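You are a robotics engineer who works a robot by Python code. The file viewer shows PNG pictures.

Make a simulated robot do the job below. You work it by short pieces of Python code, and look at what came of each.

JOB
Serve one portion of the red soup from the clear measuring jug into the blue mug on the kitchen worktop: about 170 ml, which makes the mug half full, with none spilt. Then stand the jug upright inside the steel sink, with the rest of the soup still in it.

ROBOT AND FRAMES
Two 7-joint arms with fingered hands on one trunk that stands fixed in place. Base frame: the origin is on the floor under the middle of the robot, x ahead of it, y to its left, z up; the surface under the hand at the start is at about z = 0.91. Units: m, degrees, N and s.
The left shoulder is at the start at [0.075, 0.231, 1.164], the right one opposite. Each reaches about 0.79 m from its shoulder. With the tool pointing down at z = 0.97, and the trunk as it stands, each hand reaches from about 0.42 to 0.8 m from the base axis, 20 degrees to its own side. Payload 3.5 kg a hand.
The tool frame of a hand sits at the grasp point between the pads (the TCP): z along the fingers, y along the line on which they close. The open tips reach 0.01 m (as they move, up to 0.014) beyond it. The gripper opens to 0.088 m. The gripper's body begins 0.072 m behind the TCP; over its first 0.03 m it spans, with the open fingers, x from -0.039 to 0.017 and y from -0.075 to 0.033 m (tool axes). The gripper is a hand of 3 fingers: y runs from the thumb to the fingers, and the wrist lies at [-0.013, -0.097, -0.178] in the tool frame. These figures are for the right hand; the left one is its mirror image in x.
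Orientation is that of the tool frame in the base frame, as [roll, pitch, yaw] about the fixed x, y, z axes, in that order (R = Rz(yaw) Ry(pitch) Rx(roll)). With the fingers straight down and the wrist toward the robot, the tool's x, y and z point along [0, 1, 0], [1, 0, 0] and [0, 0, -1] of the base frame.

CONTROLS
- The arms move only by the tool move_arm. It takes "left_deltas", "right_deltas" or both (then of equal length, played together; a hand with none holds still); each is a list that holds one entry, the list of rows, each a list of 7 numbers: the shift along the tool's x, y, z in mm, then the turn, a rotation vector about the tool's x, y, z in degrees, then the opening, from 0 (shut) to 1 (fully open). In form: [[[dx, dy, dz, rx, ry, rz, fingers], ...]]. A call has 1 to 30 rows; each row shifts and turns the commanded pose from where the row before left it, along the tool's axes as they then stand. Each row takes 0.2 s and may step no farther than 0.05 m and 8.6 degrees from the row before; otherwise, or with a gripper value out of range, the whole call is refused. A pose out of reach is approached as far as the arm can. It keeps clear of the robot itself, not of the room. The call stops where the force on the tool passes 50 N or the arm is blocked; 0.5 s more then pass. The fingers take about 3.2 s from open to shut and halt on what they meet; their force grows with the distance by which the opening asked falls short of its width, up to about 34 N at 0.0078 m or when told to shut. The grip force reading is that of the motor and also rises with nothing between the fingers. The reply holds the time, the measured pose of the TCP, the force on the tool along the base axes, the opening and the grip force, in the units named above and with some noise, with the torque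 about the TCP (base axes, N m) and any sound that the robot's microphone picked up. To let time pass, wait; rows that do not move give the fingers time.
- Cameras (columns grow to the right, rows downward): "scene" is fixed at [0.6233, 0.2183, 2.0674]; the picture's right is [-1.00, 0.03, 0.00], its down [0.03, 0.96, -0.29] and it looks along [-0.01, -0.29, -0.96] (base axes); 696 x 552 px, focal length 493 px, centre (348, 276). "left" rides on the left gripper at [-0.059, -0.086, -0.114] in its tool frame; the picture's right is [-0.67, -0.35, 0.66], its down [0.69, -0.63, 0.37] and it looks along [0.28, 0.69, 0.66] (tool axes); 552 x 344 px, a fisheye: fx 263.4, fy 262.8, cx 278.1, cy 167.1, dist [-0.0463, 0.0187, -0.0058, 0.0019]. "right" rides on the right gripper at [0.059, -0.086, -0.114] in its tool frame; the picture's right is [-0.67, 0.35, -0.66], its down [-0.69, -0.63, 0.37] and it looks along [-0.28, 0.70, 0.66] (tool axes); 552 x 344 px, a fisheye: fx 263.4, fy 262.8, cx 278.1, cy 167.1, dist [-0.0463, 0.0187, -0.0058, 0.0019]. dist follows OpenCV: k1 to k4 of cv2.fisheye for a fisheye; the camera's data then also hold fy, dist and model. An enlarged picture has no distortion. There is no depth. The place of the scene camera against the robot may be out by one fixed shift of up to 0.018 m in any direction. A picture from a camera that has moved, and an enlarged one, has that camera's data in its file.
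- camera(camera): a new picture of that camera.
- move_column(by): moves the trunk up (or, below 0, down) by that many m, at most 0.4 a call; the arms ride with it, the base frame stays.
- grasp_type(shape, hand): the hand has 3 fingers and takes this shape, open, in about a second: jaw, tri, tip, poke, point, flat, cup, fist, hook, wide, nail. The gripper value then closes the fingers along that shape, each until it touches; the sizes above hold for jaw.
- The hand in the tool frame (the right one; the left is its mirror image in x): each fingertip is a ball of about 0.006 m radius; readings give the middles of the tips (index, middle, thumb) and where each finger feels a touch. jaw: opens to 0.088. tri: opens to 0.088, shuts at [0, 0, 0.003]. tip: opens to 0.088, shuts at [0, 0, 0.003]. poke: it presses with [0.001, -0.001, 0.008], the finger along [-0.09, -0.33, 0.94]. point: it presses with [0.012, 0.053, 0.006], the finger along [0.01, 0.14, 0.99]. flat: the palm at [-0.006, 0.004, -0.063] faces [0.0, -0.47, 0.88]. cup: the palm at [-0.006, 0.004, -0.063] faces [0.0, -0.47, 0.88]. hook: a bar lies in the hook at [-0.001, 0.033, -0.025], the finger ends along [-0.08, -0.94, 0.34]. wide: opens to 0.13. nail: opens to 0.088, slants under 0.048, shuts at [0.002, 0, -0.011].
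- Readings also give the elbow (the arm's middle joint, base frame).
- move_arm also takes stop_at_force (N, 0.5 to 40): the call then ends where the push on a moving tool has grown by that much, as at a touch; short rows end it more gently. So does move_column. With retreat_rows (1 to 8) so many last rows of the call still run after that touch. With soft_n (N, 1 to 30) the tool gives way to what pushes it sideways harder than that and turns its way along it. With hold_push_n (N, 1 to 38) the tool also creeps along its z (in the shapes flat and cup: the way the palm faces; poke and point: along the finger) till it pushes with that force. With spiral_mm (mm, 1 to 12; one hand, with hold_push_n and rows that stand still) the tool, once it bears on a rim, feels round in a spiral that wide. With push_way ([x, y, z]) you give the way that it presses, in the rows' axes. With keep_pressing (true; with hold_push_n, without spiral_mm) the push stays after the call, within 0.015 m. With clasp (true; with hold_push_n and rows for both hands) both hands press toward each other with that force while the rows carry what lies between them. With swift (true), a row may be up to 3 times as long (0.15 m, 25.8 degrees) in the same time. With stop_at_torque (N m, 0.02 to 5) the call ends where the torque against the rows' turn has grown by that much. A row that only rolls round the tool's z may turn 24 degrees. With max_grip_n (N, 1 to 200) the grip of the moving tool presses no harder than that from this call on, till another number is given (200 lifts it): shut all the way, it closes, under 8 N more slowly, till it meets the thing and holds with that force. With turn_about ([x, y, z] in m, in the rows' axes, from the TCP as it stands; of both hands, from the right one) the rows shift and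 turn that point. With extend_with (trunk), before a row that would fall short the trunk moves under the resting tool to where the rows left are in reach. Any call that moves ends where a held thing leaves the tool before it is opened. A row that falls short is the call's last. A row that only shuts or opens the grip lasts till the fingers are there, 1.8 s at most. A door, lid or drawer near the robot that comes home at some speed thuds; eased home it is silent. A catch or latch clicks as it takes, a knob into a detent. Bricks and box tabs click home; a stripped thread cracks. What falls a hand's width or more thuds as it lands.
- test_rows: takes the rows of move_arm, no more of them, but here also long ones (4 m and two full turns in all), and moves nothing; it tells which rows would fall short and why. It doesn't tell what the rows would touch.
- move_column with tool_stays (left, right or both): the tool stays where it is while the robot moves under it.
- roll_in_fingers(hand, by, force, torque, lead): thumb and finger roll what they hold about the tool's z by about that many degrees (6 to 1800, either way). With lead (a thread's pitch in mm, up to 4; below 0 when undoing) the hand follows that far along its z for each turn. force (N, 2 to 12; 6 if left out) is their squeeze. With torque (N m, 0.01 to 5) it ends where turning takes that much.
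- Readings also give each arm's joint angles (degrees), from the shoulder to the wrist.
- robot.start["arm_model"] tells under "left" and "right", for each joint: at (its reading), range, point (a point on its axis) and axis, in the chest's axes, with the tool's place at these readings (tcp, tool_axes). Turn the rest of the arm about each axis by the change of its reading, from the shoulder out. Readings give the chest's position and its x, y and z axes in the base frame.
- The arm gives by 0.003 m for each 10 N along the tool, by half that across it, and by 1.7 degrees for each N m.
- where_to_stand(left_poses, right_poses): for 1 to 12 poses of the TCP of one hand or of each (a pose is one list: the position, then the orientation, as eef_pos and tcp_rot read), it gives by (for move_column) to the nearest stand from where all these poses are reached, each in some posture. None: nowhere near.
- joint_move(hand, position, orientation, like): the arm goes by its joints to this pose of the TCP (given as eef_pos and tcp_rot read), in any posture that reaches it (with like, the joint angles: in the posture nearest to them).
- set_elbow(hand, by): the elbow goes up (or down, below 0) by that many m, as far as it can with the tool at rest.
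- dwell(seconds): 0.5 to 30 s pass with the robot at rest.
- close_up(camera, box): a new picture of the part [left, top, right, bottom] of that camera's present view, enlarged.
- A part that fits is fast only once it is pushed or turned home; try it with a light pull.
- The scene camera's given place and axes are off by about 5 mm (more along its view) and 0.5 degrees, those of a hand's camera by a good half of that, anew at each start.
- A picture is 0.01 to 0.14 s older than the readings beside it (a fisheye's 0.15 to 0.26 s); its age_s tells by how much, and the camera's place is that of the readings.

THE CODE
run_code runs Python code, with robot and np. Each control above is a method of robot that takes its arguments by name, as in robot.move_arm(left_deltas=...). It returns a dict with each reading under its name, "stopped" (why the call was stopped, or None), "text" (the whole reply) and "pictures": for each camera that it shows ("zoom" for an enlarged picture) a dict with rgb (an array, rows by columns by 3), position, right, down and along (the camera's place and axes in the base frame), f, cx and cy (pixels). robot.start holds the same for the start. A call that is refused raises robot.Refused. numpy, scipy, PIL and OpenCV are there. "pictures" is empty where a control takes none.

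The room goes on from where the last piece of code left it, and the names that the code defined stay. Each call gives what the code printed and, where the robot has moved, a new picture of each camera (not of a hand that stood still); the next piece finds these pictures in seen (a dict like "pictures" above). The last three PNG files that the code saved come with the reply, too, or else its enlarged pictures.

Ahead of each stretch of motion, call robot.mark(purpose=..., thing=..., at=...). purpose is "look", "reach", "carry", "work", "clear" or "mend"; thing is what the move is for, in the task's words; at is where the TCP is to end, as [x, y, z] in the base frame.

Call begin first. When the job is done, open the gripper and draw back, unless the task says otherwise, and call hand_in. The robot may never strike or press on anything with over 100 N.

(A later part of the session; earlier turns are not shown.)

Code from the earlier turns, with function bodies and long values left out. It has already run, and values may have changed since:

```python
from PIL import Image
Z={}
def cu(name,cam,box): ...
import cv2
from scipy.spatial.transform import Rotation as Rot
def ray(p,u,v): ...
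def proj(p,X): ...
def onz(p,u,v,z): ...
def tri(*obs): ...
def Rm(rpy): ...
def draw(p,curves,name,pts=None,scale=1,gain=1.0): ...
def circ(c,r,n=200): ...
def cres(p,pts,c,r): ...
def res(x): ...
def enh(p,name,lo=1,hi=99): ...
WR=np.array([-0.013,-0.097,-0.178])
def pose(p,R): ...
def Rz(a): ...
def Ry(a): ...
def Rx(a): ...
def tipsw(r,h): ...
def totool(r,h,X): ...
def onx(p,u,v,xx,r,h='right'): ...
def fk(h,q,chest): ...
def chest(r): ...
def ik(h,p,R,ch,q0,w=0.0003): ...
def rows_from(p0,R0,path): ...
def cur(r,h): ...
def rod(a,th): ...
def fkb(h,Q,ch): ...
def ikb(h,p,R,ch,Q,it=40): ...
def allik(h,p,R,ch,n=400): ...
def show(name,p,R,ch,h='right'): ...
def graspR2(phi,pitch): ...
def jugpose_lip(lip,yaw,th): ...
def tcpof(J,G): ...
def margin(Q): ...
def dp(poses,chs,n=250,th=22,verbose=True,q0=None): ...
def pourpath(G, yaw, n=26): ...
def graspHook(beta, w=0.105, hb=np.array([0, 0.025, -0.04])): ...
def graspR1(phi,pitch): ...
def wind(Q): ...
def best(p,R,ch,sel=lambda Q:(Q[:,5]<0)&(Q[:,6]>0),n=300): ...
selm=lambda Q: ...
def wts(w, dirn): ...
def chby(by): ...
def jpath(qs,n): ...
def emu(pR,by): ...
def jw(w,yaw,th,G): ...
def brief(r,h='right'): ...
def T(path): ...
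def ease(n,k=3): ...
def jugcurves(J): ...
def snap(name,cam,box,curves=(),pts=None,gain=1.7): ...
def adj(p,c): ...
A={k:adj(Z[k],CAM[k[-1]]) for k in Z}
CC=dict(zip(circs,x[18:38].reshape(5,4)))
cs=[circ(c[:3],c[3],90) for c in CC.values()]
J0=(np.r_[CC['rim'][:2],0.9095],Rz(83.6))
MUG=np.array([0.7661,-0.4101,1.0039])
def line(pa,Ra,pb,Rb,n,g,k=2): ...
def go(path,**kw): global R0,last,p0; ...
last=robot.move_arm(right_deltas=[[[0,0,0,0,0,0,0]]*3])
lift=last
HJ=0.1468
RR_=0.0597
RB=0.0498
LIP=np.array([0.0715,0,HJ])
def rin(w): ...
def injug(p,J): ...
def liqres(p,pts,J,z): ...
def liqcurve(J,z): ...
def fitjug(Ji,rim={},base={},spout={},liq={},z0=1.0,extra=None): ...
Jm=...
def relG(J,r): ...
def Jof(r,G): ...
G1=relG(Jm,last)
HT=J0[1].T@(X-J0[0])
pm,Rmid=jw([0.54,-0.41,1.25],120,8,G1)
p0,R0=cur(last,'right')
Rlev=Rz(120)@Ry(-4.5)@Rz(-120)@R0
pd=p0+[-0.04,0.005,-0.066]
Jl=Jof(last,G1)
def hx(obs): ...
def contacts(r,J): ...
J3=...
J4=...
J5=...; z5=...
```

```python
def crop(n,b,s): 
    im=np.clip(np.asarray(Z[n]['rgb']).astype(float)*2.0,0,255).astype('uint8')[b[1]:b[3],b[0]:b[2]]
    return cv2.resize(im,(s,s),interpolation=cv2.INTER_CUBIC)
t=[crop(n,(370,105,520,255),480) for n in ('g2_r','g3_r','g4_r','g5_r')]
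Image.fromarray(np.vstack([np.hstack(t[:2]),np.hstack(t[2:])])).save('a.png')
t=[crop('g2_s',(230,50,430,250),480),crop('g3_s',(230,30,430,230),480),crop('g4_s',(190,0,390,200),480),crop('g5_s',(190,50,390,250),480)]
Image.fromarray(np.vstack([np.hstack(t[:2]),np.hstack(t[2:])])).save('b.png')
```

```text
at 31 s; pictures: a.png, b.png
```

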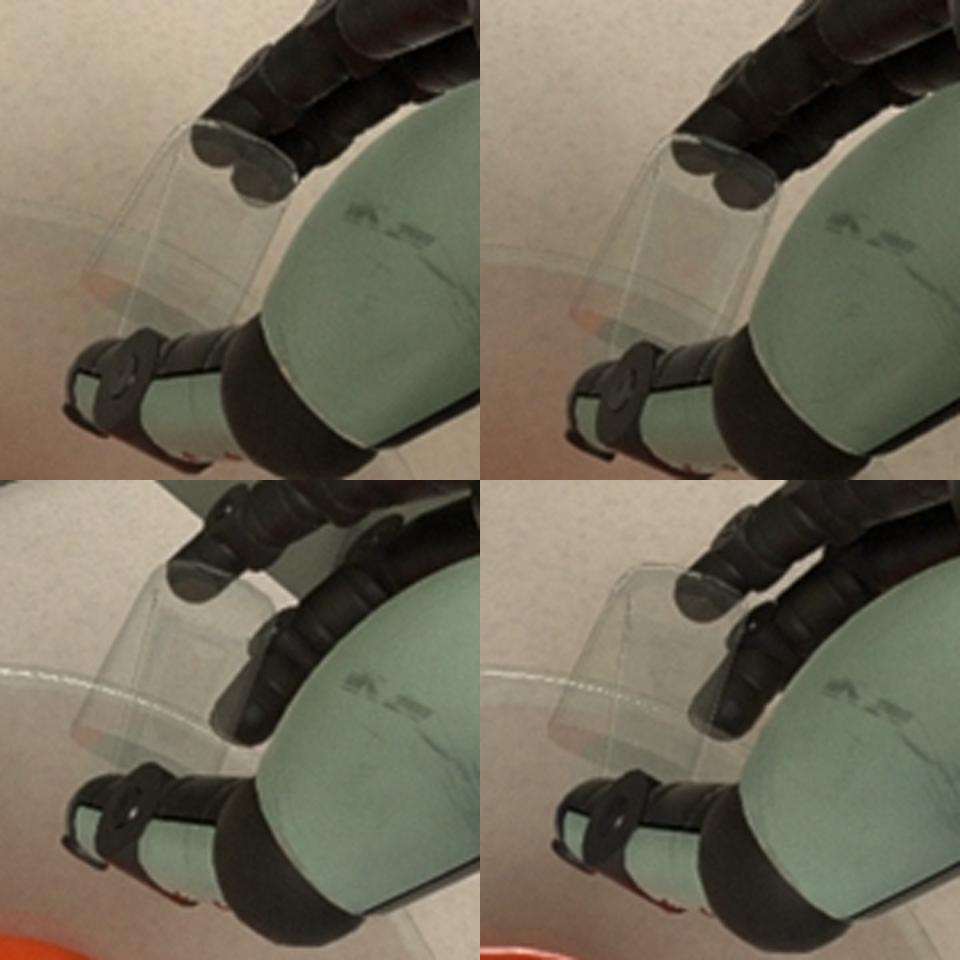

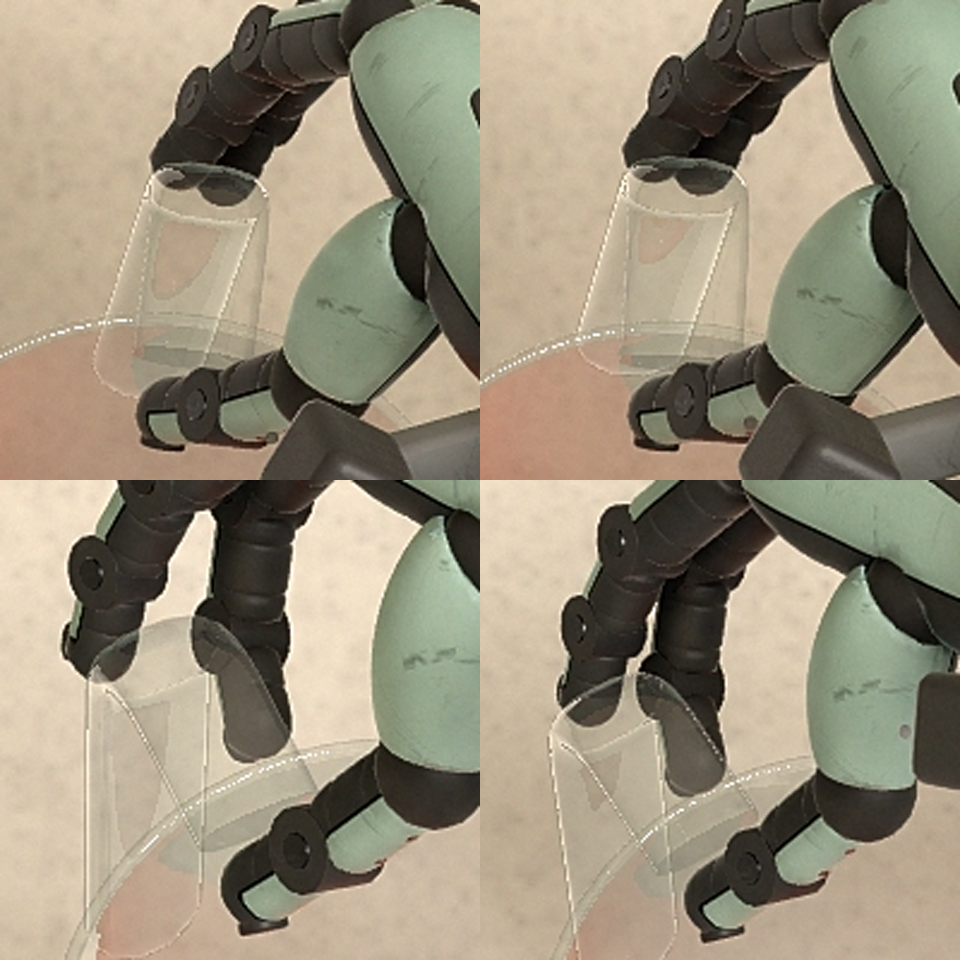

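```python
robot.mark(purpose="mend",thing="clear measuring jug",at=[0.643,-0.457,1.056])
def short(r): print(r['time_s'],r['right_eef_pos'],'F',r.get('right_mean force',r['right_ft_force']),'T',r['right_wrist_torque'],'g',r['right_grip_force'],np.round(np.array(r['right_fingertips'])*1000,1).tolist(),np.round(np.array([t for t in r.get('right_touch',[]) if t is not None and len(t)==3])*1000,1).tolist())
p0,R0=cur(last,'right'); pl=p0+[0,0,0.022]
go(line(p0,R0,pl,R0,7,0))
for i in range(3):
    last=robot.dwell(seconds=0.6); short(last)
snap('h6_r','right',[215,150,325,275],[],tipsw(last,'right'),gain=2.2)
snap('g6_s','scene',[285,95,395,200],[],tipsw(last,'right'));
```

```text
t 32.8 stopped None
   eef_pos [0.6433, -0.4583, 1.0525]
   tcp_rot [-179.9, -32.7, 24.8]
   ft_force [0.3, -0.6, -5.6]
   wrist_torque [-0.27, -0.15, 0.02]
   finger_gap 0.0287
   grip_force 33.7
   fingertips [[0.0048, 0.031, 0.0043], [-0.0092, 0.011, -0.0016], [-0.0021, -0.0195, 0.0025]]
   joint angles [37.7, 39.9, -9.4, 65.6, 34.9, -71.1, 102.9]
   elbow [0.2162, -0.4066, 1.168]
  chest [-0.0236, -0.0015, 1.3252] [0.9999, 0.0, -0.0127] [-0.399, 0.055]
  * right_touch [[0.0034, 0.0283, 0.0046], [-0.0055, 0.0215, -0.0033], [-0.0025, -0.0174, 0.0016]]
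  * right joints allow a turn about the tool's z of [50.0, -50.0]
  err mm [ 0.2 -1.2 -3.4] deg [-0.8123 -0.0427 -0.1882]
33.4 [0.6433, -0.4583, 1.0526] F [0.05, -0.28, -5.91] T [-0.31, -0.23, 0.0] g 33.9 [[2.5, 31.4, 3.7], [-9.4, 10.7, -1.0], [-1.6, -20.7, 1.4]] [[3.7, 28.0, 4.3], [-6.3, 21.5, -2.8], [-1.6, -17.7, 1.7]]
34.0 [0.6433, -0.4583, 1.0525] F [-0.16, -0.1, -5.59] T [-0.3, -0.15, 0.05] g 34.1 [[2.5, 31.4, 3.7], [-9.4, 10.7, -1.0], [-1.1, -21.1, 3.0]] [[2.9, 28.0, 3.9], [-5.8, 21.9, -2.8], [-1.1, -18.5, 2.7]]
34.6 [0.6433, -0.4583, 1.0525] F [-0.01, 0.04, -5.61] T [-0.3, -0.21, 0.0] g 34.4 [[2.9, 30.4, 3.1], [-8.9, 10.2, -1.4], [-0.2, -20.3, 2.3]] [[2.7, 27.6, 3.6], [-6.5, 21.5, -3.1], [-0.2, -17.9, 2.4]]
at 35 s; pictures: scene, right, h6_r.png, g6_s.png
```

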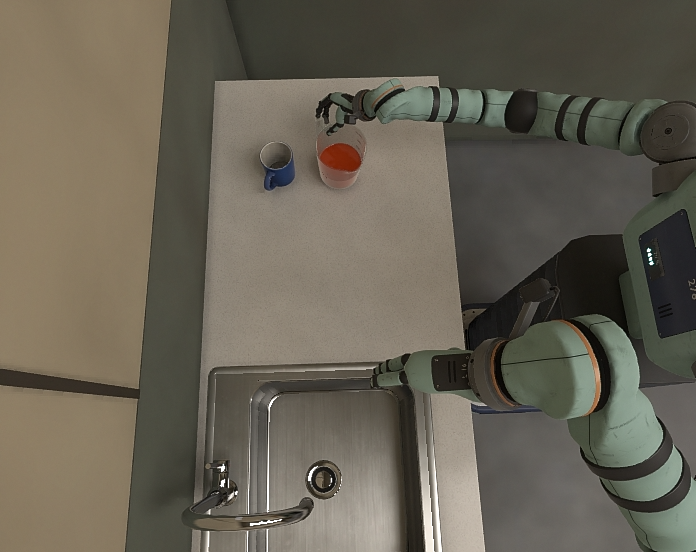

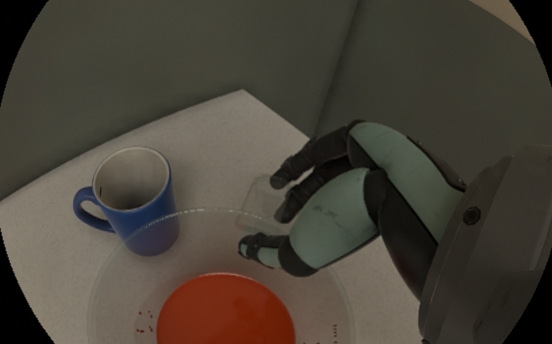

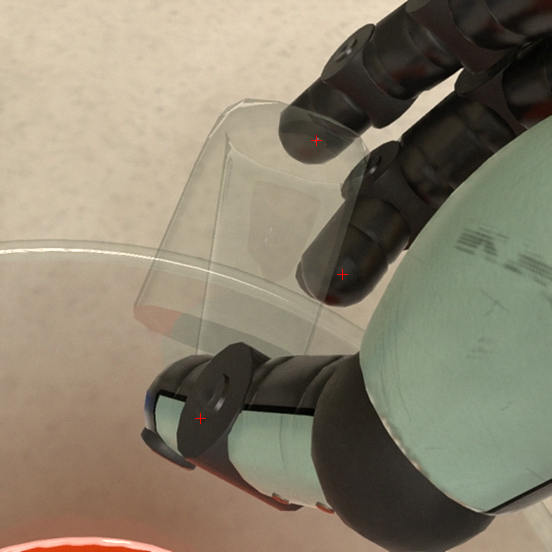

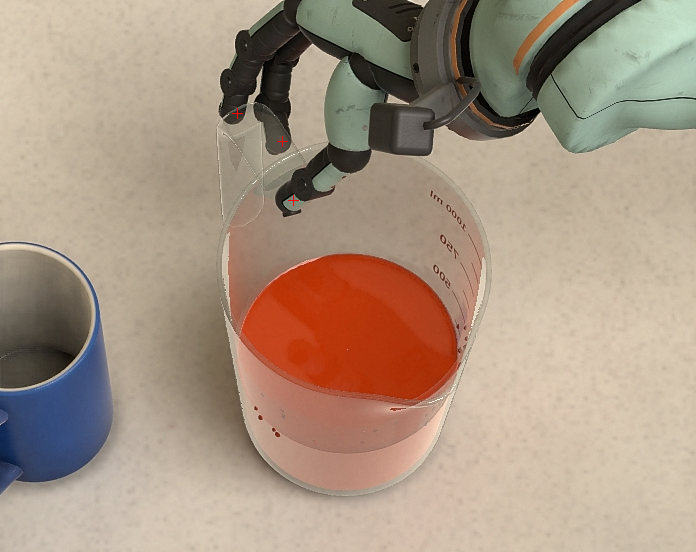

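```python
snap('g6_r','right',[60,130,360,344],[],tipsw(last,'right'))
G1=relG(J5,{'right_eef_pos':[0.6431,-0.4571,1.0339],'right_tcp_rot':[-179.0,-33.0,24.5]})
p0,R0=cur(last,'right')
def fam(p,R,ch,n=6):
    Q,P=allik('right',p,R,ch,1200)
    if len(Q)==0: print('   none'); return
    k=(Q[:,5]<0)&(Q[:,6]>0)&(Q[:,2]<25)&(Q[:,0]>0); Q=Q[k];P=P[k]
    if len(Q)==0: print('   none in branch'); return
    for t in np.linspace(Q[:,2].max(),Q[:,2].min(),n):
        j=np.abs(Q[:,2]-t).argmin(); print('   ',np.round(Q[j]),np.round(P[j,3],3),np.round(P[j,5],3))
for by in (0.18,0.05,-0.07): print(by); fam(p0,R0,chby(by))
for th in (45,58,75): print('pour',th); fam(*tcpof(jugpose_lip(MUG+[0,0,0.025],118,th),G1),chby(-0.07),4)
```

```text
0.18
    [ 41.  20.  24.  65.  14. -73.  79.] [ 0.241 -0.325  1.131] [ 0.506 -0.416  1.196]
    [ 38.  40. -10.  65.  35. -71. 103.] [ 0.22  -0.407  1.165] [ 0.506 -0.416  1.196]
    [ 46.  55. -42.  65.  49. -62. 119.] [ 0.222 -0.448  1.228] [ 0.506 -0.416  1.196]
    [ 62.  63. -76.  66.  57. -50. 132.] [ 0.237 -0.455  1.29 ] [ 0.506 -0.416  1.196]
    [  79.   62. -110.   66.   62.  -38.  144.] [ 0.26  -0.437  1.343] [ 0.506 -0.416  1.196]
    [  94.   54. -143.   65.   62.  -23.  160.] [ 0.288 -0.394  1.382] [ 0.506 -0.416  1.196]
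0.05
    [  50.   25.   25.   80.   28. -102.   87.] [ 0.284 -0.341  1.029] [ 0.506 -0.416  1.196]
    [ 47.  52.  -9.  80.  54. -94. 112.] [ 0.243 -0.446  1.083] [ 0.506 -0.416  1.196]
    [ 58.  71. -43.  81.  67. -77. 124.] [ 0.228 -0.484  1.17 ] [ 0.506 -0.416  1.196]
    [ 78.  78. -77.  81.  73. -64. 130.] [ 0.229 -0.483  1.234] [ 0.506 -0.416  1.196]
    [ 100.   78. -111.   81.   76.  -51.  135.] [ 0.238 -0.465  1.287] [ 0.506 -0.416  1.196]
    [ 119.   68. -145.   81.   80.  -34.  141.] [ 0.257 -0.423  1.339] [ 0.506 -0.416  1.196]
-0.07
    [  68.   37.   25.   89.   51. -134.  103.] [ 0.355 -0.37   0.956] [ 0.506 -0.416  1.196]
    [  63.   71.   -9.   89.   79. -112.  124.] [ 0.279 -0.483  1.033] [ 0.506 -0.416  1.196]
    [ 78.  87. -42.  90.  87. -92. 126.] [ 0.245 -0.501  1.11 ] [ 0.506 -0.416  1.196]
    [103.  93. -76.  91.  90. -80. 127.] [ 0.233 -0.497  1.157] [ 0.506 -0.416  1.196]
    [ 129.   92. -110.   91.   91.  -70.  127.] [ 0.227 -0.485  1.194] [ 0.506 -0.416  1.196]
    [ 152.   86. -144.   90.   95.  -57.  126.] [ 0.226 -0.461  1.24 ] [ 0.506 -0.416  1.196]
pour 45
    [ 88.  35.  25.  38. -22. -42.  64.] [ 0.395 -0.329  1.043] [ 0.647 -0.419  1.149]
    [ 89.  52. -30.  38.  11. -48.  94.] [ 0.373 -0.382  1.07 ] [ 0.647 -0.419  1.149]
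    [104.  61. -84.  38.  36. -44. 117.] [ 0.362 -0.393  1.124] [ 0.647 -0.419  1.149]
    [ 121.   55. -139.   38.   57.  -33.  137.] [ 0.366 -0.362  1.171] [ 0.647 -0.419  1.149]
pour 58
    [ 82.  31.  25.  51. -31. -36.  62.] [ 0.392 -0.318  1.003] [ 0.635 -0.396  1.135]
    [ 83.  55. -31.  51.  -2. -51. 104.] [ 0.36  -0.402  1.05 ] [ 0.635 -0.396  1.135]
    [104.  65. -87.  52.  19. -53. 134.] [ 0.348 -0.411  1.129] [ 0.635 -0.396  1.135]
    [ 126.   57. -144.   51.   36.  -47.  161.] [ 0.355 -0.365  1.194] [ 0.635 -0.396  1.135]
pour 75
    [ 76.  26.  25.  62. -50. -25.  66.] [ 0.383 -0.306  0.963] [ 0.622 -0.372  1.109]
    [ 77.  55. -30.  62. -23. -53. 112.] [ 0.35  -0.412  1.024] [ 0.622 -0.372  1.109]
    [101.  67. -85.  63.   1. -66. 143.] [ 0.339 -0.425  1.119] [ 0.622 -0.372  1.109]
    [ 126.   60. -139.   62.   22.  -69.  170.] [ 0.348 -0.376  1.196] [ 0.622 -0.372  1.109]
at 35 s; pictures: g6_r.png
```

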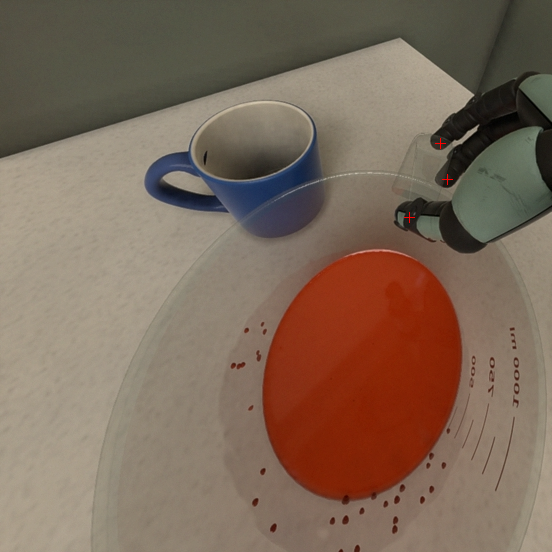

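```python
robot.mark(purpose="carry",thing="clear measuring jug",at=[0.82,-0.51,1.13])
last=robot.set_elbow(hand='right',by=0.08); short(last); print(last['stopped'],last['right_joint angles'],last['right_elbow'])
ft=np.array(last['right_fingertips'])
if ft[0,1]>0.028 and last['right_elbow'][2]>1.2:
    last=robot.move_column(by=-0.15,tool_stays='right'); brief(last)
snap('h7_r','right',[215,150,325,275],[],tipsw(last,'right'),gain=2.2)
snap('g7_s','scene',[285,95,395,200],[],tipsw(last,'right'));
```

```text
36.0 [0.6434, -0.4588, 1.0543] F [0.3, -0.9, -5.4] T [-0.33, -0.15, 0.03] g 33.4 [[2.9, 30.4, 3.1], [-9.5, 9.0, -1.3], [-0.2, -20.3, 2.3]] [[3.0, 27.1, 3.8], [-6.7, 21.4, -3.0], [0.5, -17.9, 1.5]]
None [49.5, 58.8, -51.2, 66.5, 51.1, -59.3, 124.3] [0.2186, -0.4555, 1.2487]
t 38.9 stopped None
   eef_pos [0.6428, -0.4586, 1.0559]
   tcp_rot [-179.8, -32.8, 24.8]
   ft_force [-0.2, 1.2, -5.4]
   wrist_torque [-0.36, -0.15, 0.02]
   finger_gap 0.028
   grip_force 34.2
   fingertips [[0.0029, 0.0304, 0.0031], [-0.0095, 0.0098, -0.0012], [-0.0014, -0.0208, 0.0022]]
   joint angles [61.3, 75.5, -43.9, 84.4, 71.0, -79.7, 126.1]
   elbow [0.2255, -0.4913, 1.1691]
  chest [0.0087, -0.0016, 1.173] [0.9932, 0.0002, -0.1164] [-0.249, 0.205]
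  * right_touch [[0.0025, 0.0278, 0.003], [-0.006, 0.0222, -0.0027], [-0.0008, -0.0172, 0.0018]]
at 39 s; pictures: scene, left, h7_r.png, g7_s.png
```

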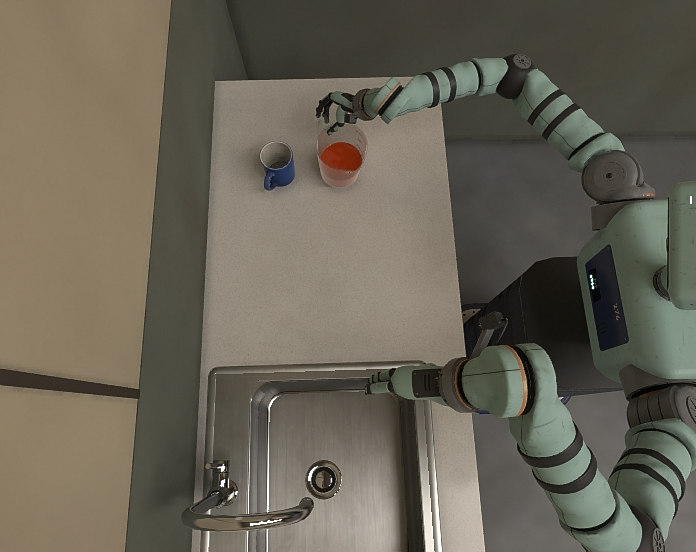

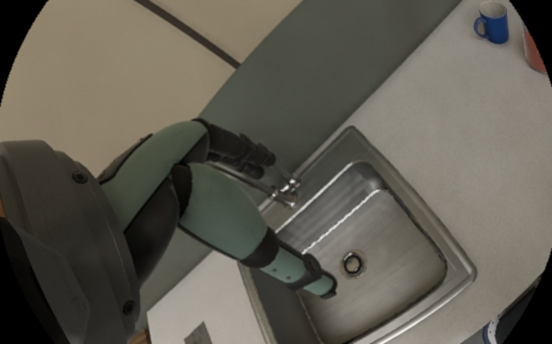

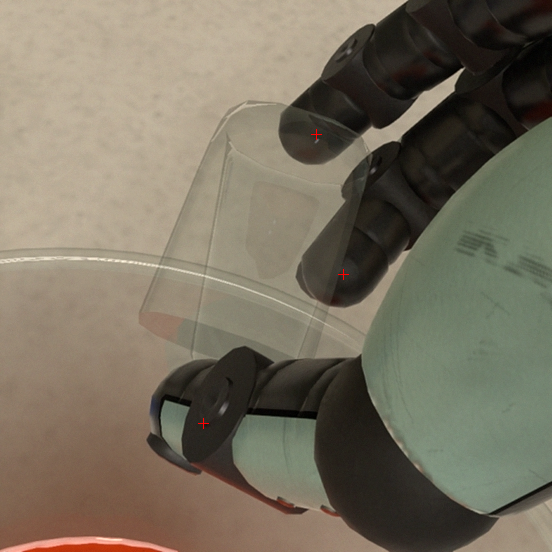

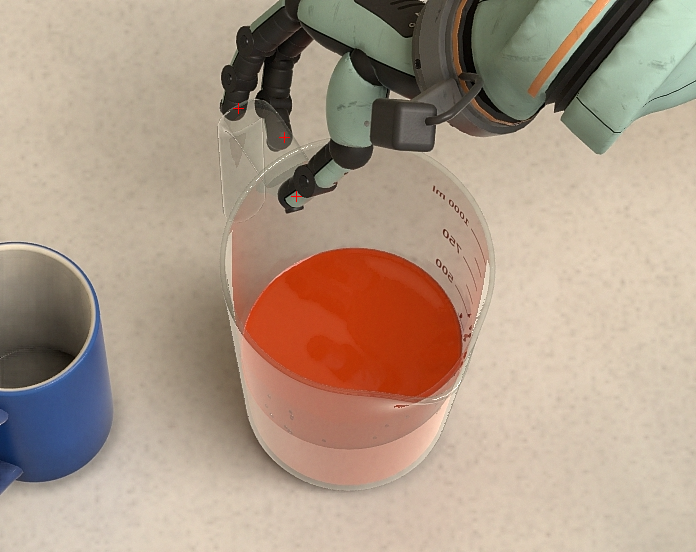

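```python
last=robot.move_column(by=-0.105,tool_stays='right'); brief(last)
snap('h8_r','right',[215,150,325,275],[],tipsw(last,'right'),gain=2.2)
snap('g8_r','right',[60,130,360,344],[],None)
snap('g8_s','scene',[285,95,395,200],[],None);
```

```text
t 41.2 stopped None
   eef_pos [0.6424, -0.4583, 1.0559]
   tcp_rot [-179.9, -32.9, 24.8]
   ft_force [-0.2, 0.4, -6.9]
   wrist_torque [-0.25, -0.18, -0.04]
   finger_gap 0.0275
   grip_force 33.7
   fingertips [[0.0121, 0.0293, 0.0027], [-0.0094, 0.0111, -0.0002], [0.0006, -0.0214, 0.0022]]
   joint angles [75.5, 86.7, -36.9, 90.7, 87.3, -95.2, 126.9]
   elbow [0.2448, -0.5005, 1.1001]
  chest [0.05, -0.0014, 1.0602] [0.9671, 0.0004, -0.2546] [-0.144, 0.31]
  * right_touch [[0.0118, 0.0273, 0.0041], None, [0.0023, -0.0188, 0.0023]]
at 41 s; pictures: scene, left, h8_r.png, g8_r.png, g8_s.png
```

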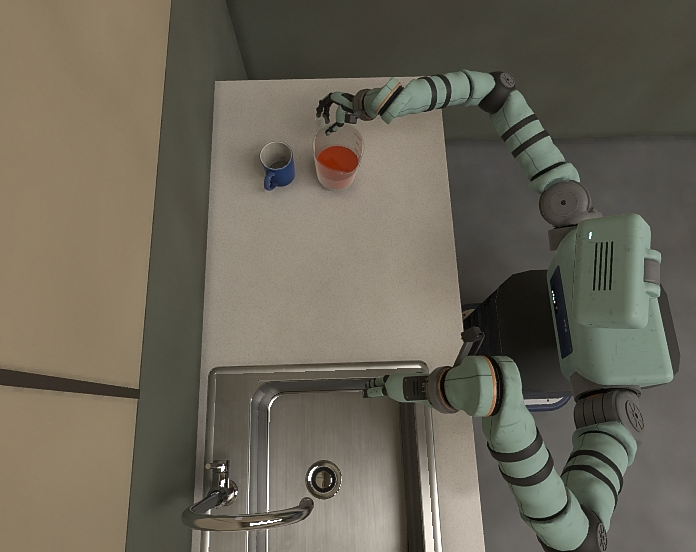

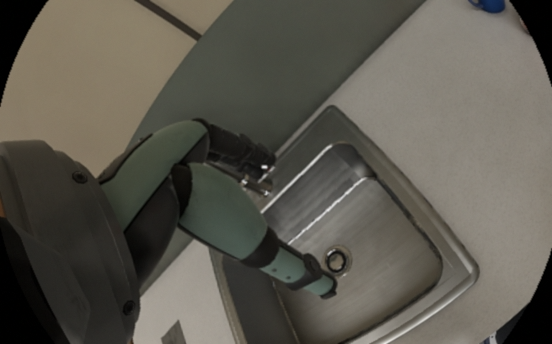

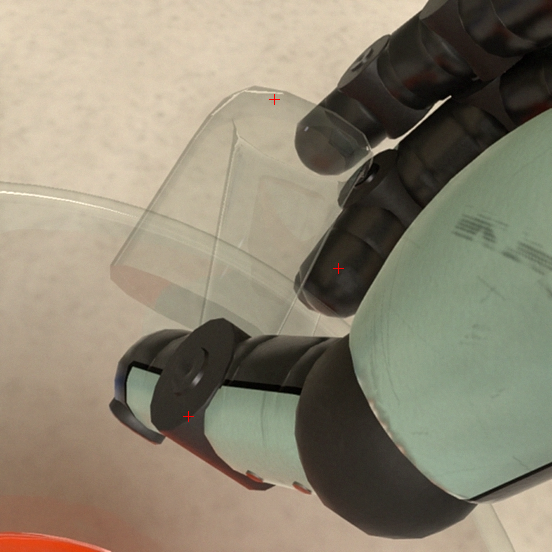

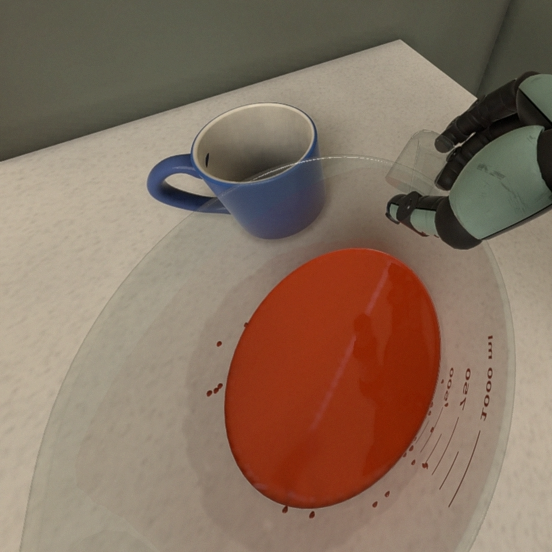

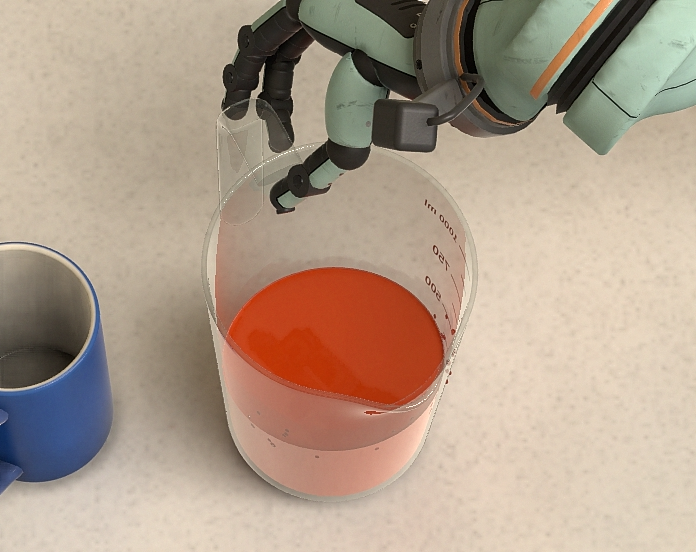

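```python
ims=[]
for i in range(4):
    last=robot.dwell(seconds=0.5); short(last)
    ims.append(cv2.resize(np.clip(np.asarray(robot.close_up(camera='right',box=[215,150,325,275])['pictures']['zoom']['rgb'])*2.0,0,255).astype('uint8'),(480,480)))
Image.fromarray(np.vstack([np.hstack(ims[:2]),np.hstack(ims[2:])])).save('a.png')
snap('g9_r','right',[60,130,360,344],[],None)
snap('g9_s','scene',[285,95,395,200],[],None);
```

```text
41.7 [0.643, -0.4596, 1.0536] F [0.09, -0.51, -5.5] T [-0.26, -0.18, -0.02] g 34.2 [[4.7, 30.1, 2.8], [-8.7, 10.5, -0.6], [-2.7, -21.1, 2.5]] [[6.0, 27.8, 3.0], [-3.1, -18.2, 1.9]]
42.2 [0.6431, -0.4595, 1.0535] F [-0.36, 0.03, -5.62] T [-0.25, -0.14, 0.02] g 33.8 [[4.1, 30.0, 3.6], [-8.7, 10.5, -0.6], [-1.7, -21.3, 1.7]] [[3.9, 28.1, 2.9], [-0.6, -17.8, 1.5]]
42.7 [0.6431, -0.4595, 1.0535] F [-0.48, -0.27, -5.39] T [-0.29, -0.14, 0.0] g 34.1 [[4.1, 30.0, 3.6], [-8.7, 10.5, -0.6], [-1.1, -21.2, 2.0]] [[4.5, 28.0, 3.2], [-1.6, -18.2, 1.8]]
43.2 [0.6431, -0.4595, 1.0534] F [-0.11, 0.66, -5.25] T [-0.28, -0.18, 0.04] g 34.1 [[4.1, 30.0, 3.6], [-8.7, 10.5, -0.6], [-1.1, -21.2, 2.0]] [[3.9, 28.5, 2.9], [-1.2, -17.9, 2.2]]
at 43 s; pictures: scene, a.png, g9_r.png, g9_s.png
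```

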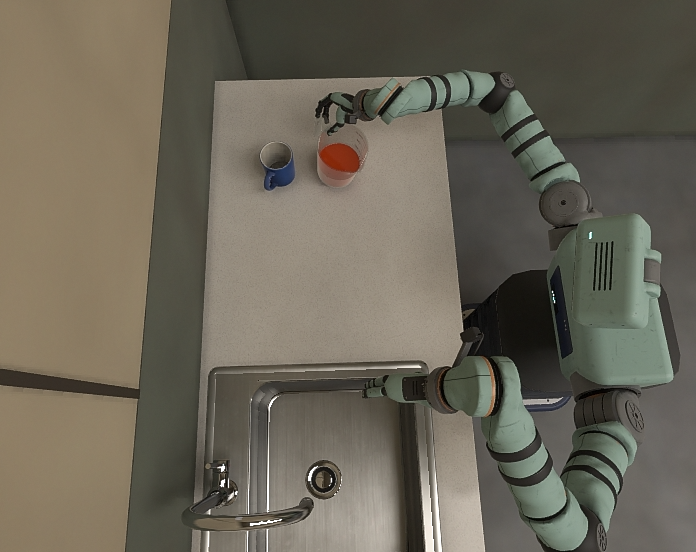

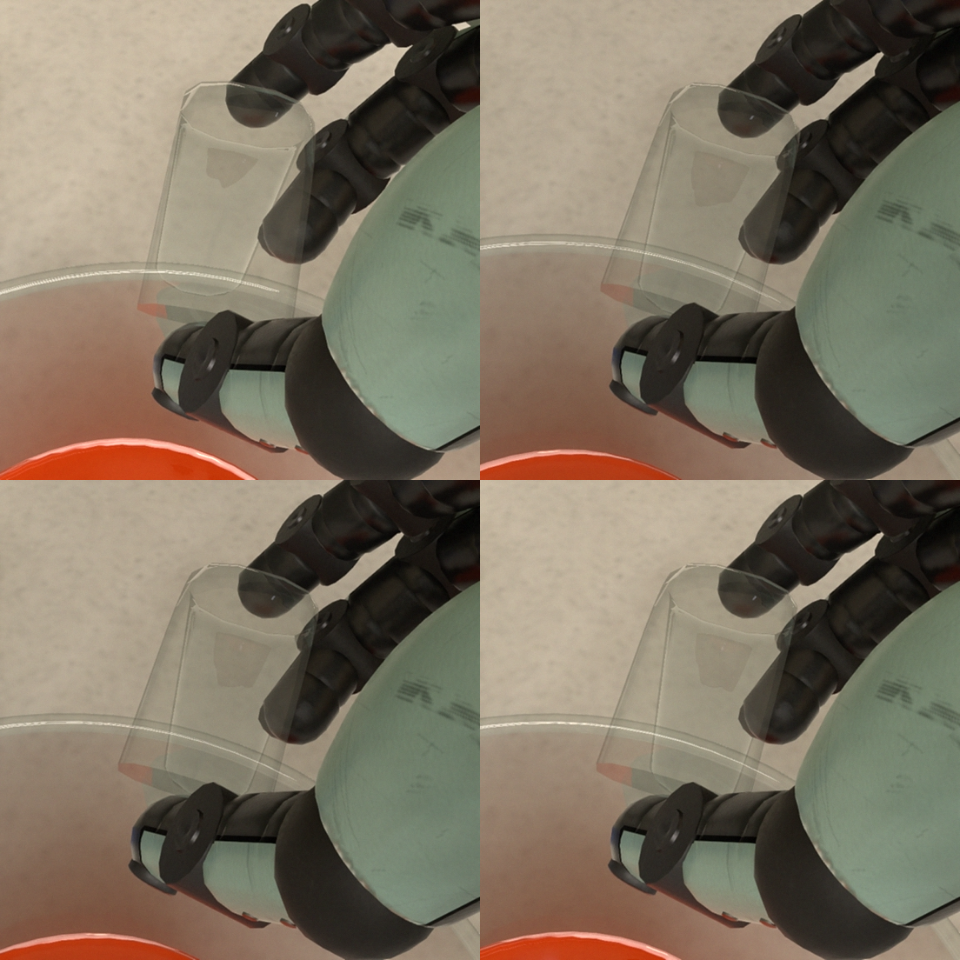

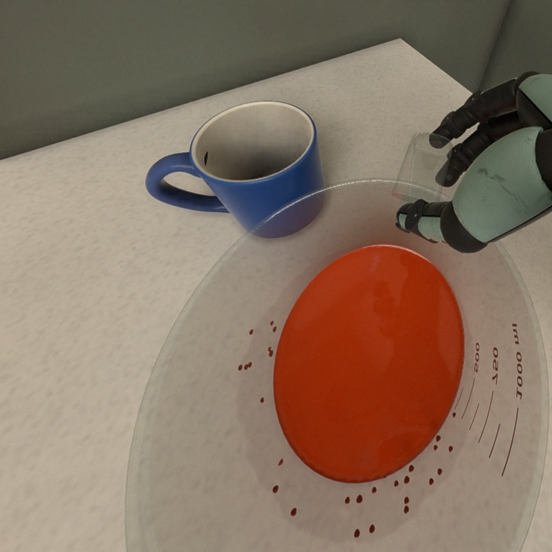

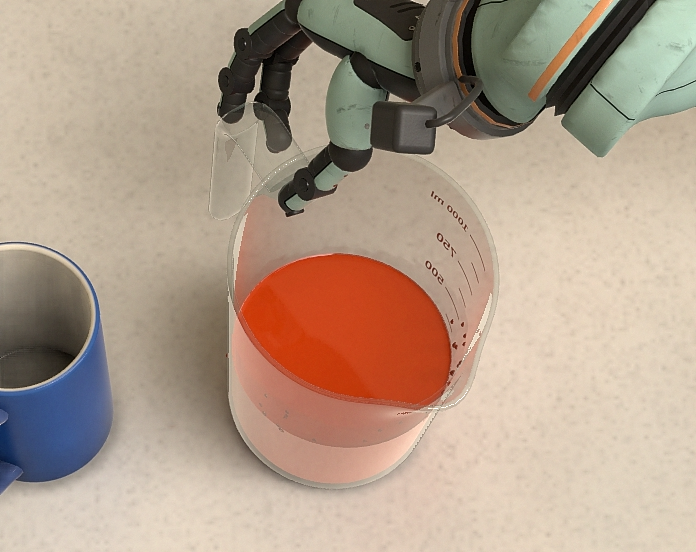

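```python
def contacts(r,J):
    p,R=cur(r,'right'); print(' touch in jug (mm)',[None if t is None else np.round((p+R@t-J[0])@J[1]*1000,1).tolist() for t in r['right_touch']])
J9,z9=fitjug(Jof(last,G1),rim={'g9_r':[(125,500),(133,420),(165,330),(215,257),(310,191),(370,179),(400,182),(545,370),(548,450)],'g9_s':[(227,280),(242,210),(320,147),(470,192),(498,268),(490,320)]},
   base={'g9_s':[(262,462),(335,489),(385,475)]},spout={'g9_s':(452,409)},
   liq={'g9_r':[(274,375),(292,305),(335,260),(385,245),(435,268),(465,345),(448,415),(405,467),(355,482),(295,452)],'g9_s':[(240,318),(275,273),(338,254),(410,283),(451,360),(338,447)]},z0=0.975,extra=hx({'g9_r':(435,135),'g9_s':(235,104)}))
contacts(last,J9); print('low/high base',jugcurves(J9)[1][:,2].min(),jugcurves(J9)[1][:,2].max())
r6={'right_eef_pos':[0.6433,-0.4583,1.0525],'right_tcp_rot':[-179.9,-32.7,24.8],'right_touch':[[0.003,0.028,0.004],[-0.006,0.0215,-0.003],[-0.001,-0.018,0.002]]}
J6,z6=fitjug(Jof(last,G1),rim={'g6_r':[(92,500),(101,420),(135,325),(190,250),(300,183),(360,171),(390,173),(547,370),(549,450)],'g6_s':[(219,270),(233,205),(320,143),(465,192),(492,268),(484,320)]},
   base={'g6_s':[(272,465),(345,496),(400,481)]},spout={'g6_s':(425,410)},
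   liq={'g6_r':[(263,395),(283,315),(330,266),(383,249),(435,276),(462,350),(445,425),(400,481),(346,499),(285,468)],'g6_s':[(241,335),(280,276),(348,254),(420,280),(458,350),(348,453)]},z0=0.975,extra=hx({'g6_r':(435,135),'g6_s':(237,104)}))
contacts(r6,J6); print('low/high base',jugcurves(J6)[1][:,2].min(),jugcurves(J6)[1][:,2].max())
draw(A['g9_r'],jugcurves(J9)+[liqcurve(J9,z9)],'a',gain=1.8); draw(A['g9_s'],jugcurves(J9)+[liqcurve(J9,z9)],'b',gain=1.6)
```

```text
cost 24.2 base [ 0.6196 -0.414   0.9211] yaw,tilt,roll [122.4226  10.0452  -0.3964] lip [ 0.5673 -0.3335  1.0531] level 0.9772
 touch in jug (mm) [[-101.7, 2.7, 116.0], None, [-55.5, 1.2, 122.1]]
low/high base 0.912294981176651 0.9298122943376419
cost 17.6 base [ 0.6143 -0.4082  0.9264] yaw,tilt,roll [120.2343   6.7164   1.3165] lip [ 0.5729 -0.3303  1.0638] level 0.9812
 touch in jug (mm) [[-100.1, 0.8, 113.4], [-92.8, 11.5, 115.1], [-54.2, 1.0, 118.4]]
low/high base 0.9204069262552299 0.9323689143029357
at 43 s; pictures: a.png, b.png
```

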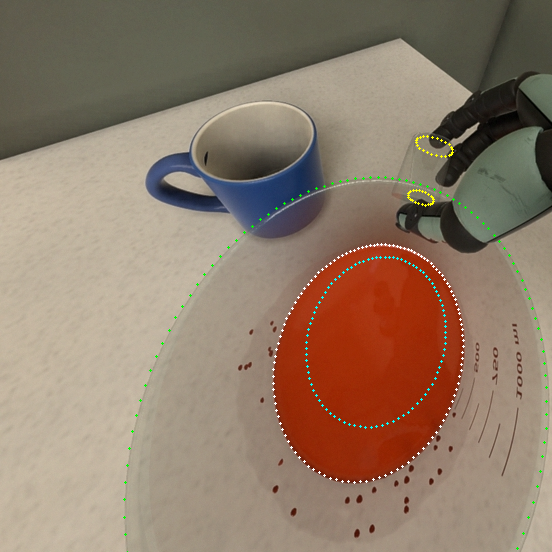

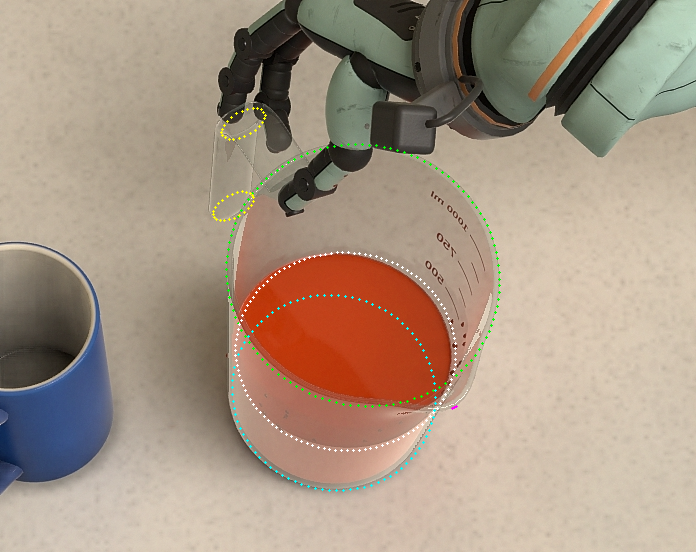

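```python
from scipy.optimize import brentq
def oncone(p,u,v,J,rf):
    o,d=ray(injug(p,J),u,v); f=lambda t:np.hypot(*(o+d*t)[:2])-rf((o+d*t)[2])
    ts=np.linspace(0.05,1.6,3000); v_=np.array([f(t) for t in ts]); i=np.where((v_[:-1]<0)&(v_[1:]>=0))[0]
    return None if len(i)==0 else o+d*brentq(f,ts[i[0]],ts[i[0]+1])
for nm,uv in (('1000',(490,518)),('750',(462,503)),('500',(442,492)),('liq',(445,440))): print(nm,oncone(A['p2_r'],*uv,J0,lambda w:rin(w)+(0 if nm=='liq' else 0.0022)))
gs=0.0015; gx,gy,gz=np.meshgrid(np.arange(-0.06,0.075,gs)+gs/2,np.arange(-0.06,0.06,gs)+gs/2,np.arange(0.003,HJ,gs)+gs/2,indexing='ij')
ang=np.abs(np.arctan2(gy,gx)); sp=0.0118*np.clip(1-ang/0.6,0,1)**1.5*np.clip((gz-HJ+0.035)/0.035,0,1)**1.5
VOX=np.stack([gx,gy,gz],-1)[np.hypot(gx,gy)<rin(gz)+sp]
def vol(J,z): return float(np.clip((z-J[0][2]-VOX@J[1][2])/gs+0.5,0,1).sum()*gs**3*1e6)
print('V0',vol(J0,CC['liq'][2]),[ (v,round(brentq(lambda z:vol((np.zeros(3),np.eye(3)),z)-v,0,0.146),4)) for v in (500,750,1000)])
for th in range(54,80,2):
    J=(np.zeros(3),Ry(th)); ww=np.linspace(0.1,HJ,30); prof=np.stack([rin(ww)+0.0118*np.clip((ww-HJ+0.035)/0.035,0,1)**1.5,0*ww,ww],1)@J[1][2]
    print(th,'tip',round(vol(J,prof[-1])),'crest',round(vol(J,prof.max())),'round',round(vol(J,np.array([rin(HJ),0,HJ])@J[1][2])))
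# mug inside
Jmug=(np.r_[MUG[:2],0.0],np.eye(3))
print('mug inner rim',[np.linalg.norm(onz(A['mug_s'],*uv,1.002)[:2]-MUG[:2]).round(4) for uv in [(218,215),(426,205),(322,120),(322,302)]])
for r_ in (0.033,0.035): print('mug floor',[oncone(A['mug_s'],*uv,Jmug,lambda w:r_) for uv in [(285,277),(320,254),(355,249),(395,258)]])
```

```text
1000 [0.0075 0.0578 0.1247]
750 [0.0083 0.0558 0.0963]
500 [0.0091 0.0539 0.0702]
liq [-0.0028  0.0515  0.0574]
V0 426.9937503953792 [(500, 0.0666), (750, 0.0947), (1000, 0.121)]
54 tip 404 crest 404 round 542
56 tip 356 crest 356 round 495
58 tip 310 crest 310 round 448
60 tip 266 crest 266 round 403
62 tip 225 crest 226 round 358
64 tip 186 crest 190 round 315
66 tip 150 crest 159 round 274
68 tip 118 crest 132 round 235
70 tip 88 crest 108 round 198
72 tip 62 crest 86 round 164
74 tip 40 crest 68 round 131
76 tip 22 crest 51 round 101
78 tip 9 crest 37 round 74
mug inner rim [np.float64(0.037), np.float64(0.0361), np.float64(0.0374), np.float64(0.0345)]
mug floor [array([ 0.0254, -0.0211,  0.9205]), array([ 0.0124, -0.0306,  0.9202]), array([-0.0006, -0.033 ,  0.9191]), array([-0.0157, -0.0291,  0.9187])]
mug floor [array([ 0.026 , -0.0234,  0.9163]), array([ 0.0129, -0.0325,  0.9168]), array([-0.0001, -0.035 ,  0.9156]), array([-0.0151, -0.0316,  0.9143])]
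at 43 s; pictures: none, as the robot has not moved
```

```python
G1=relG(J9,last); ch=chest(last)
G2=(G1[0],Ry(4)@G1[1])  # sag partly recovers when tilted
ax=np.array([0,0.602,0.799]); camt=np.array([0.059,-0.086,-0.114])
SPH=[(camt-0.012*np.array([-0.28,0.7,0.66]),0.021),((camt+WR+0.06*ax)/2,0.016)]+[(WR+ax*t,r) for t,r in [(0,0.045),(0.03,0.042),(0.065,0.038),(0.1,0.025),(0.13,0.022),(0.15,0.018)]]+[(np.array(c),r) for c,r in [((0,-0.025,-0.06),0.016),((0,-0.028,-0.03),0.009),((0,-0.021,0),0.007),((0,0.035,-0.035),0.016),((0,0.03,0),0.008)]]
ims=[]
for yaw in (110,125,138):
  for th in (48,62):
    J=jugpose_lip(MUG+[0,0,0.025]-0.008*Rz(yaw)[:,0],yaw,th); p,R=tcpof(J,G2); P=A['m5_s']
    im=np.clip(np.asarray(P['rgb'])*1.5,0,255).astype('uint8').copy(); ov=im.copy()
    for c,r_ in SPH:
        X=p+R@c; uv=proj(P,X)[0]; cv2.circle(ov,(int(uv[0]),int(uv[1])),int(r_*P['f']/((X-P['position'])@P['along'])*1.05),(0,90,0),-1)
    im=cv2.addWeighted(im,0.4,ov,0.6,0)
    for c in jugcurves(J):
        for a in proj(P,c): cv2.circle(im,(int(a[0]),int(a[1])),3,(255,0,0),-1)
    ims.append(cv2.resize(im,(464,368))); print(yaw,th); fam(p,R,ch,4)
Image.fromarray(np.vstack([np.hstack(ims[0::2]),np.hstack(ims[1::2])])).save('a.png')
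```

```text
110 48
    [ 90.  33.  24.  37. -41. -51.  85.] [ 0.402 -0.314  1.046] [ 0.657 -0.392  1.152]
    [ 91.  50. -31.  37.   4. -63. 108.] [ 0.383 -0.368  1.072] [ 0.657 -0.392  1.152]
    [106.  58. -87.  38.  38. -62. 128.] [ 0.371 -0.378  1.127] [ 0.657 -0.392  1.152]
    [ 122.   51. -143.   37.   69.  -50.  141.] [ 0.375 -0.344  1.172] [ 0.657 -0.392  1.152]
110 62
    [ 84.  27.  25.  49. -54. -45.  84.] [ 0.4   -0.3    1.005] [ 0.648 -0.366  1.134]
    [ 85.  51. -31.  50.  -8. -67. 113.] [ 0.374 -0.382  1.047] [ 0.648 -0.366  1.134]
    [105.  61. -87.  50.  24. -72. 138.] [ 0.362 -0.395  1.125] [ 0.648 -0.366  1.134]
    [ 126.   53. -143.   50.   51.  -64.  158.] [ 0.366 -0.347  1.189] [ 0.648 -0.366  1.134]
125 48
    [ 93.  37.  23.  29. -25. -36.  65.] [ 0.398 -0.33   1.065] [ 0.656 -0.421  1.152]
    [ 94.  50. -32.  29.  10. -41.  91.] [ 0.383 -0.367  1.083] [ 0.656 -0.421  1.152]
    [106.  56. -87.  30.  38. -37. 113.] [ 0.375 -0.374  1.123] [ 0.656 -0.421  1.152]
    [ 119.   51. -143.   29.   64.  -26.  131.] [ 0.378 -0.349  1.155] [ 0.656 -0.421  1.152]
125 62
    [ 83.  31.  24.  49. -32. -32.  64.] [ 0.395 -0.321  1.006] [ 0.64  -0.398  1.134]
    [ 85.  54. -32.  49.  -6. -46. 106.] [ 0.365 -0.398  1.05 ] [ 0.64  -0.398  1.134]
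    [104.  64. -87.  49.  14. -50. 137.] [ 0.353 -0.407  1.125] [ 0.64  -0.398  1.134]
    [ 125.   56. -143.   49.   31.  -45.  165.] [ 0.36  -0.363  1.187] [ 0.64  -0.398  1.134]
138 48
   none
138 62
    [ 85.  35.  25.  42.   1. -22.  31.] [ 0.393 -0.335  1.022] [ 0.641 -0.427  1.134]
    [ 85.  53. -25.  42.  -2. -25.  88.] [ 0.368 -0.394  1.051] [ 0.641 -0.427  1.134]
    [ 99.  63. -76.  43.   0. -28. 131.] [ 0.355 -0.409  1.109] [ 0.641 -0.427  1.134]
    [ 118.   60. -126.   43.    4.  -29.  168.] [ 0.358 -0.385  1.161] [ 0.641 -0.427  1.134]
at 43 s; pictures: a.png
```

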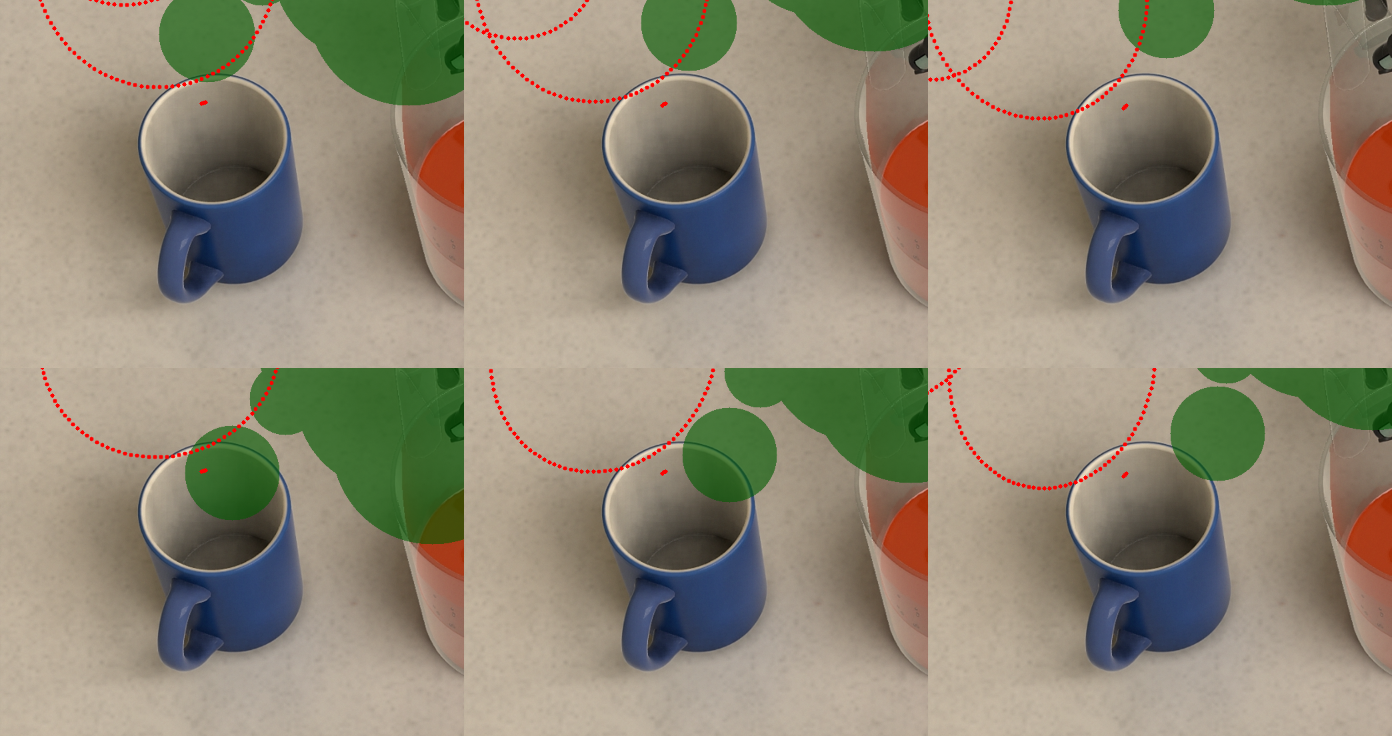

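```python
aa,ww=np.meshgrid(np.linspace(-np.pi,np.pi,73),np.linspace(0,HJ,40)); aa=aa.ravel(); ww=ww.ravel()
rr_=RB+(RR_-RB)*ww/HJ+0.0118*np.clip(1-np.abs(aa)/0.6,0,1)*np.clip((ww-HJ+0.04)/0.04,0,1)
JS=np.r_[np.stack([rr_*np.cos(aa),rr_*np.sin(aa),ww],1),[[-0.1,l,w] for l in(-.011,.011) for w in np.linspace(0.03,0.13,6)]]
def clear(J):
    X=J[0]+JS@J[1].T; dr=np.maximum(0,np.linalg.norm(X[:,:2]-MUG[:2],axis=1)-0.04); dz=np.maximum(0,X[:,2]-MUG[2])
    return round(float(np.hypot(dr,dz).min()),4),round(float(X[:,2].min()-0.91),4)
def mj(n): t=np.linspace(0,1,n+1)[1:]; return t-np.sin(2*np.pi*t)/(2*np.pi)
def lippath(Ja,Gx,lip,eul,s,bump=np.zeros(3)):
    e0=Rot.from_matrix(Ja[1]).as_euler('ZYX',degrees=True); l0=Ja[0]+Ja[1]@LIP; out=[];Js=[]
    for t in s:
        R=Rot.from_euler('ZYX',e0+(np.array(eul)-e0)*t,degrees=True).as_matrix(); l=l0+(np.array(lip)-l0)*t+np.array(bump)*4*t*(1-t)
        J=(l-R@LIP,R); Js.append(J); out.append((*tcpof(J,Gx),0))
    return out,Js
p0,R0=cur(last,'right')
path,Js=lippath(J9,G1,[0.735,-0.435,1.055],[120,40,0],mj(30),bump=[-0.01,-0.015,0.012])
print([clear(J) for J in Js[::3]],clear(Js[-1])); fam(*path[-1][:2],ch,4)
t=T(path); print(t)
if t.startswith('every') and min(clear(J)[0] for J in Js)>0.02:
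    robot.mark(purpose="carry",thing="clear measuring jug",at=list(map(float,path[-1][0])))
    go(path); Jl=Jof(last,G1)
    snap('h10_r','right',[215,150,325,275],[],tipsw(last,'right'),gain=2.2)
    snap('g10_r','right',[20,130,360,344],jugcurves(Jl))
    snap('g10_s','scene',[215,70,345,195],jugcurves(Jl))
```

```text
[(0.057, 0.0024), (0.0547, 0.0035), (0.0462, 0.0078), (0.0327, 0.0158), (0.0177, 0.0258), (0.0119, 0.035), (0.0163, 0.0414), (0.0229, 0.0448), (0.0269, 0.0461), (0.0283, 0.0465)] (0.0284, 0.0465)
    [ 94.  40.  24.  34. -10. -56.  65.] [ 0.393 -0.345  1.077] [ 0.632 -0.449  1.198]
    [ 95.  56. -32.  34.  31. -58.  88.] [ 0.368 -0.392  1.1  ] [ 0.632 -0.449  1.198]
    [110.  63. -88.  35.  61. -48. 103.] [ 0.353 -0.398  1.148] [ 0.632 -0.449  1.198]
    [ 126.   57. -144.   34.   93.  -33.  109.] [ 0.356 -0.369  1.189] [ 0.632 -0.449  1.198]
every row is in reach
at 43 s; pictures: scene
```

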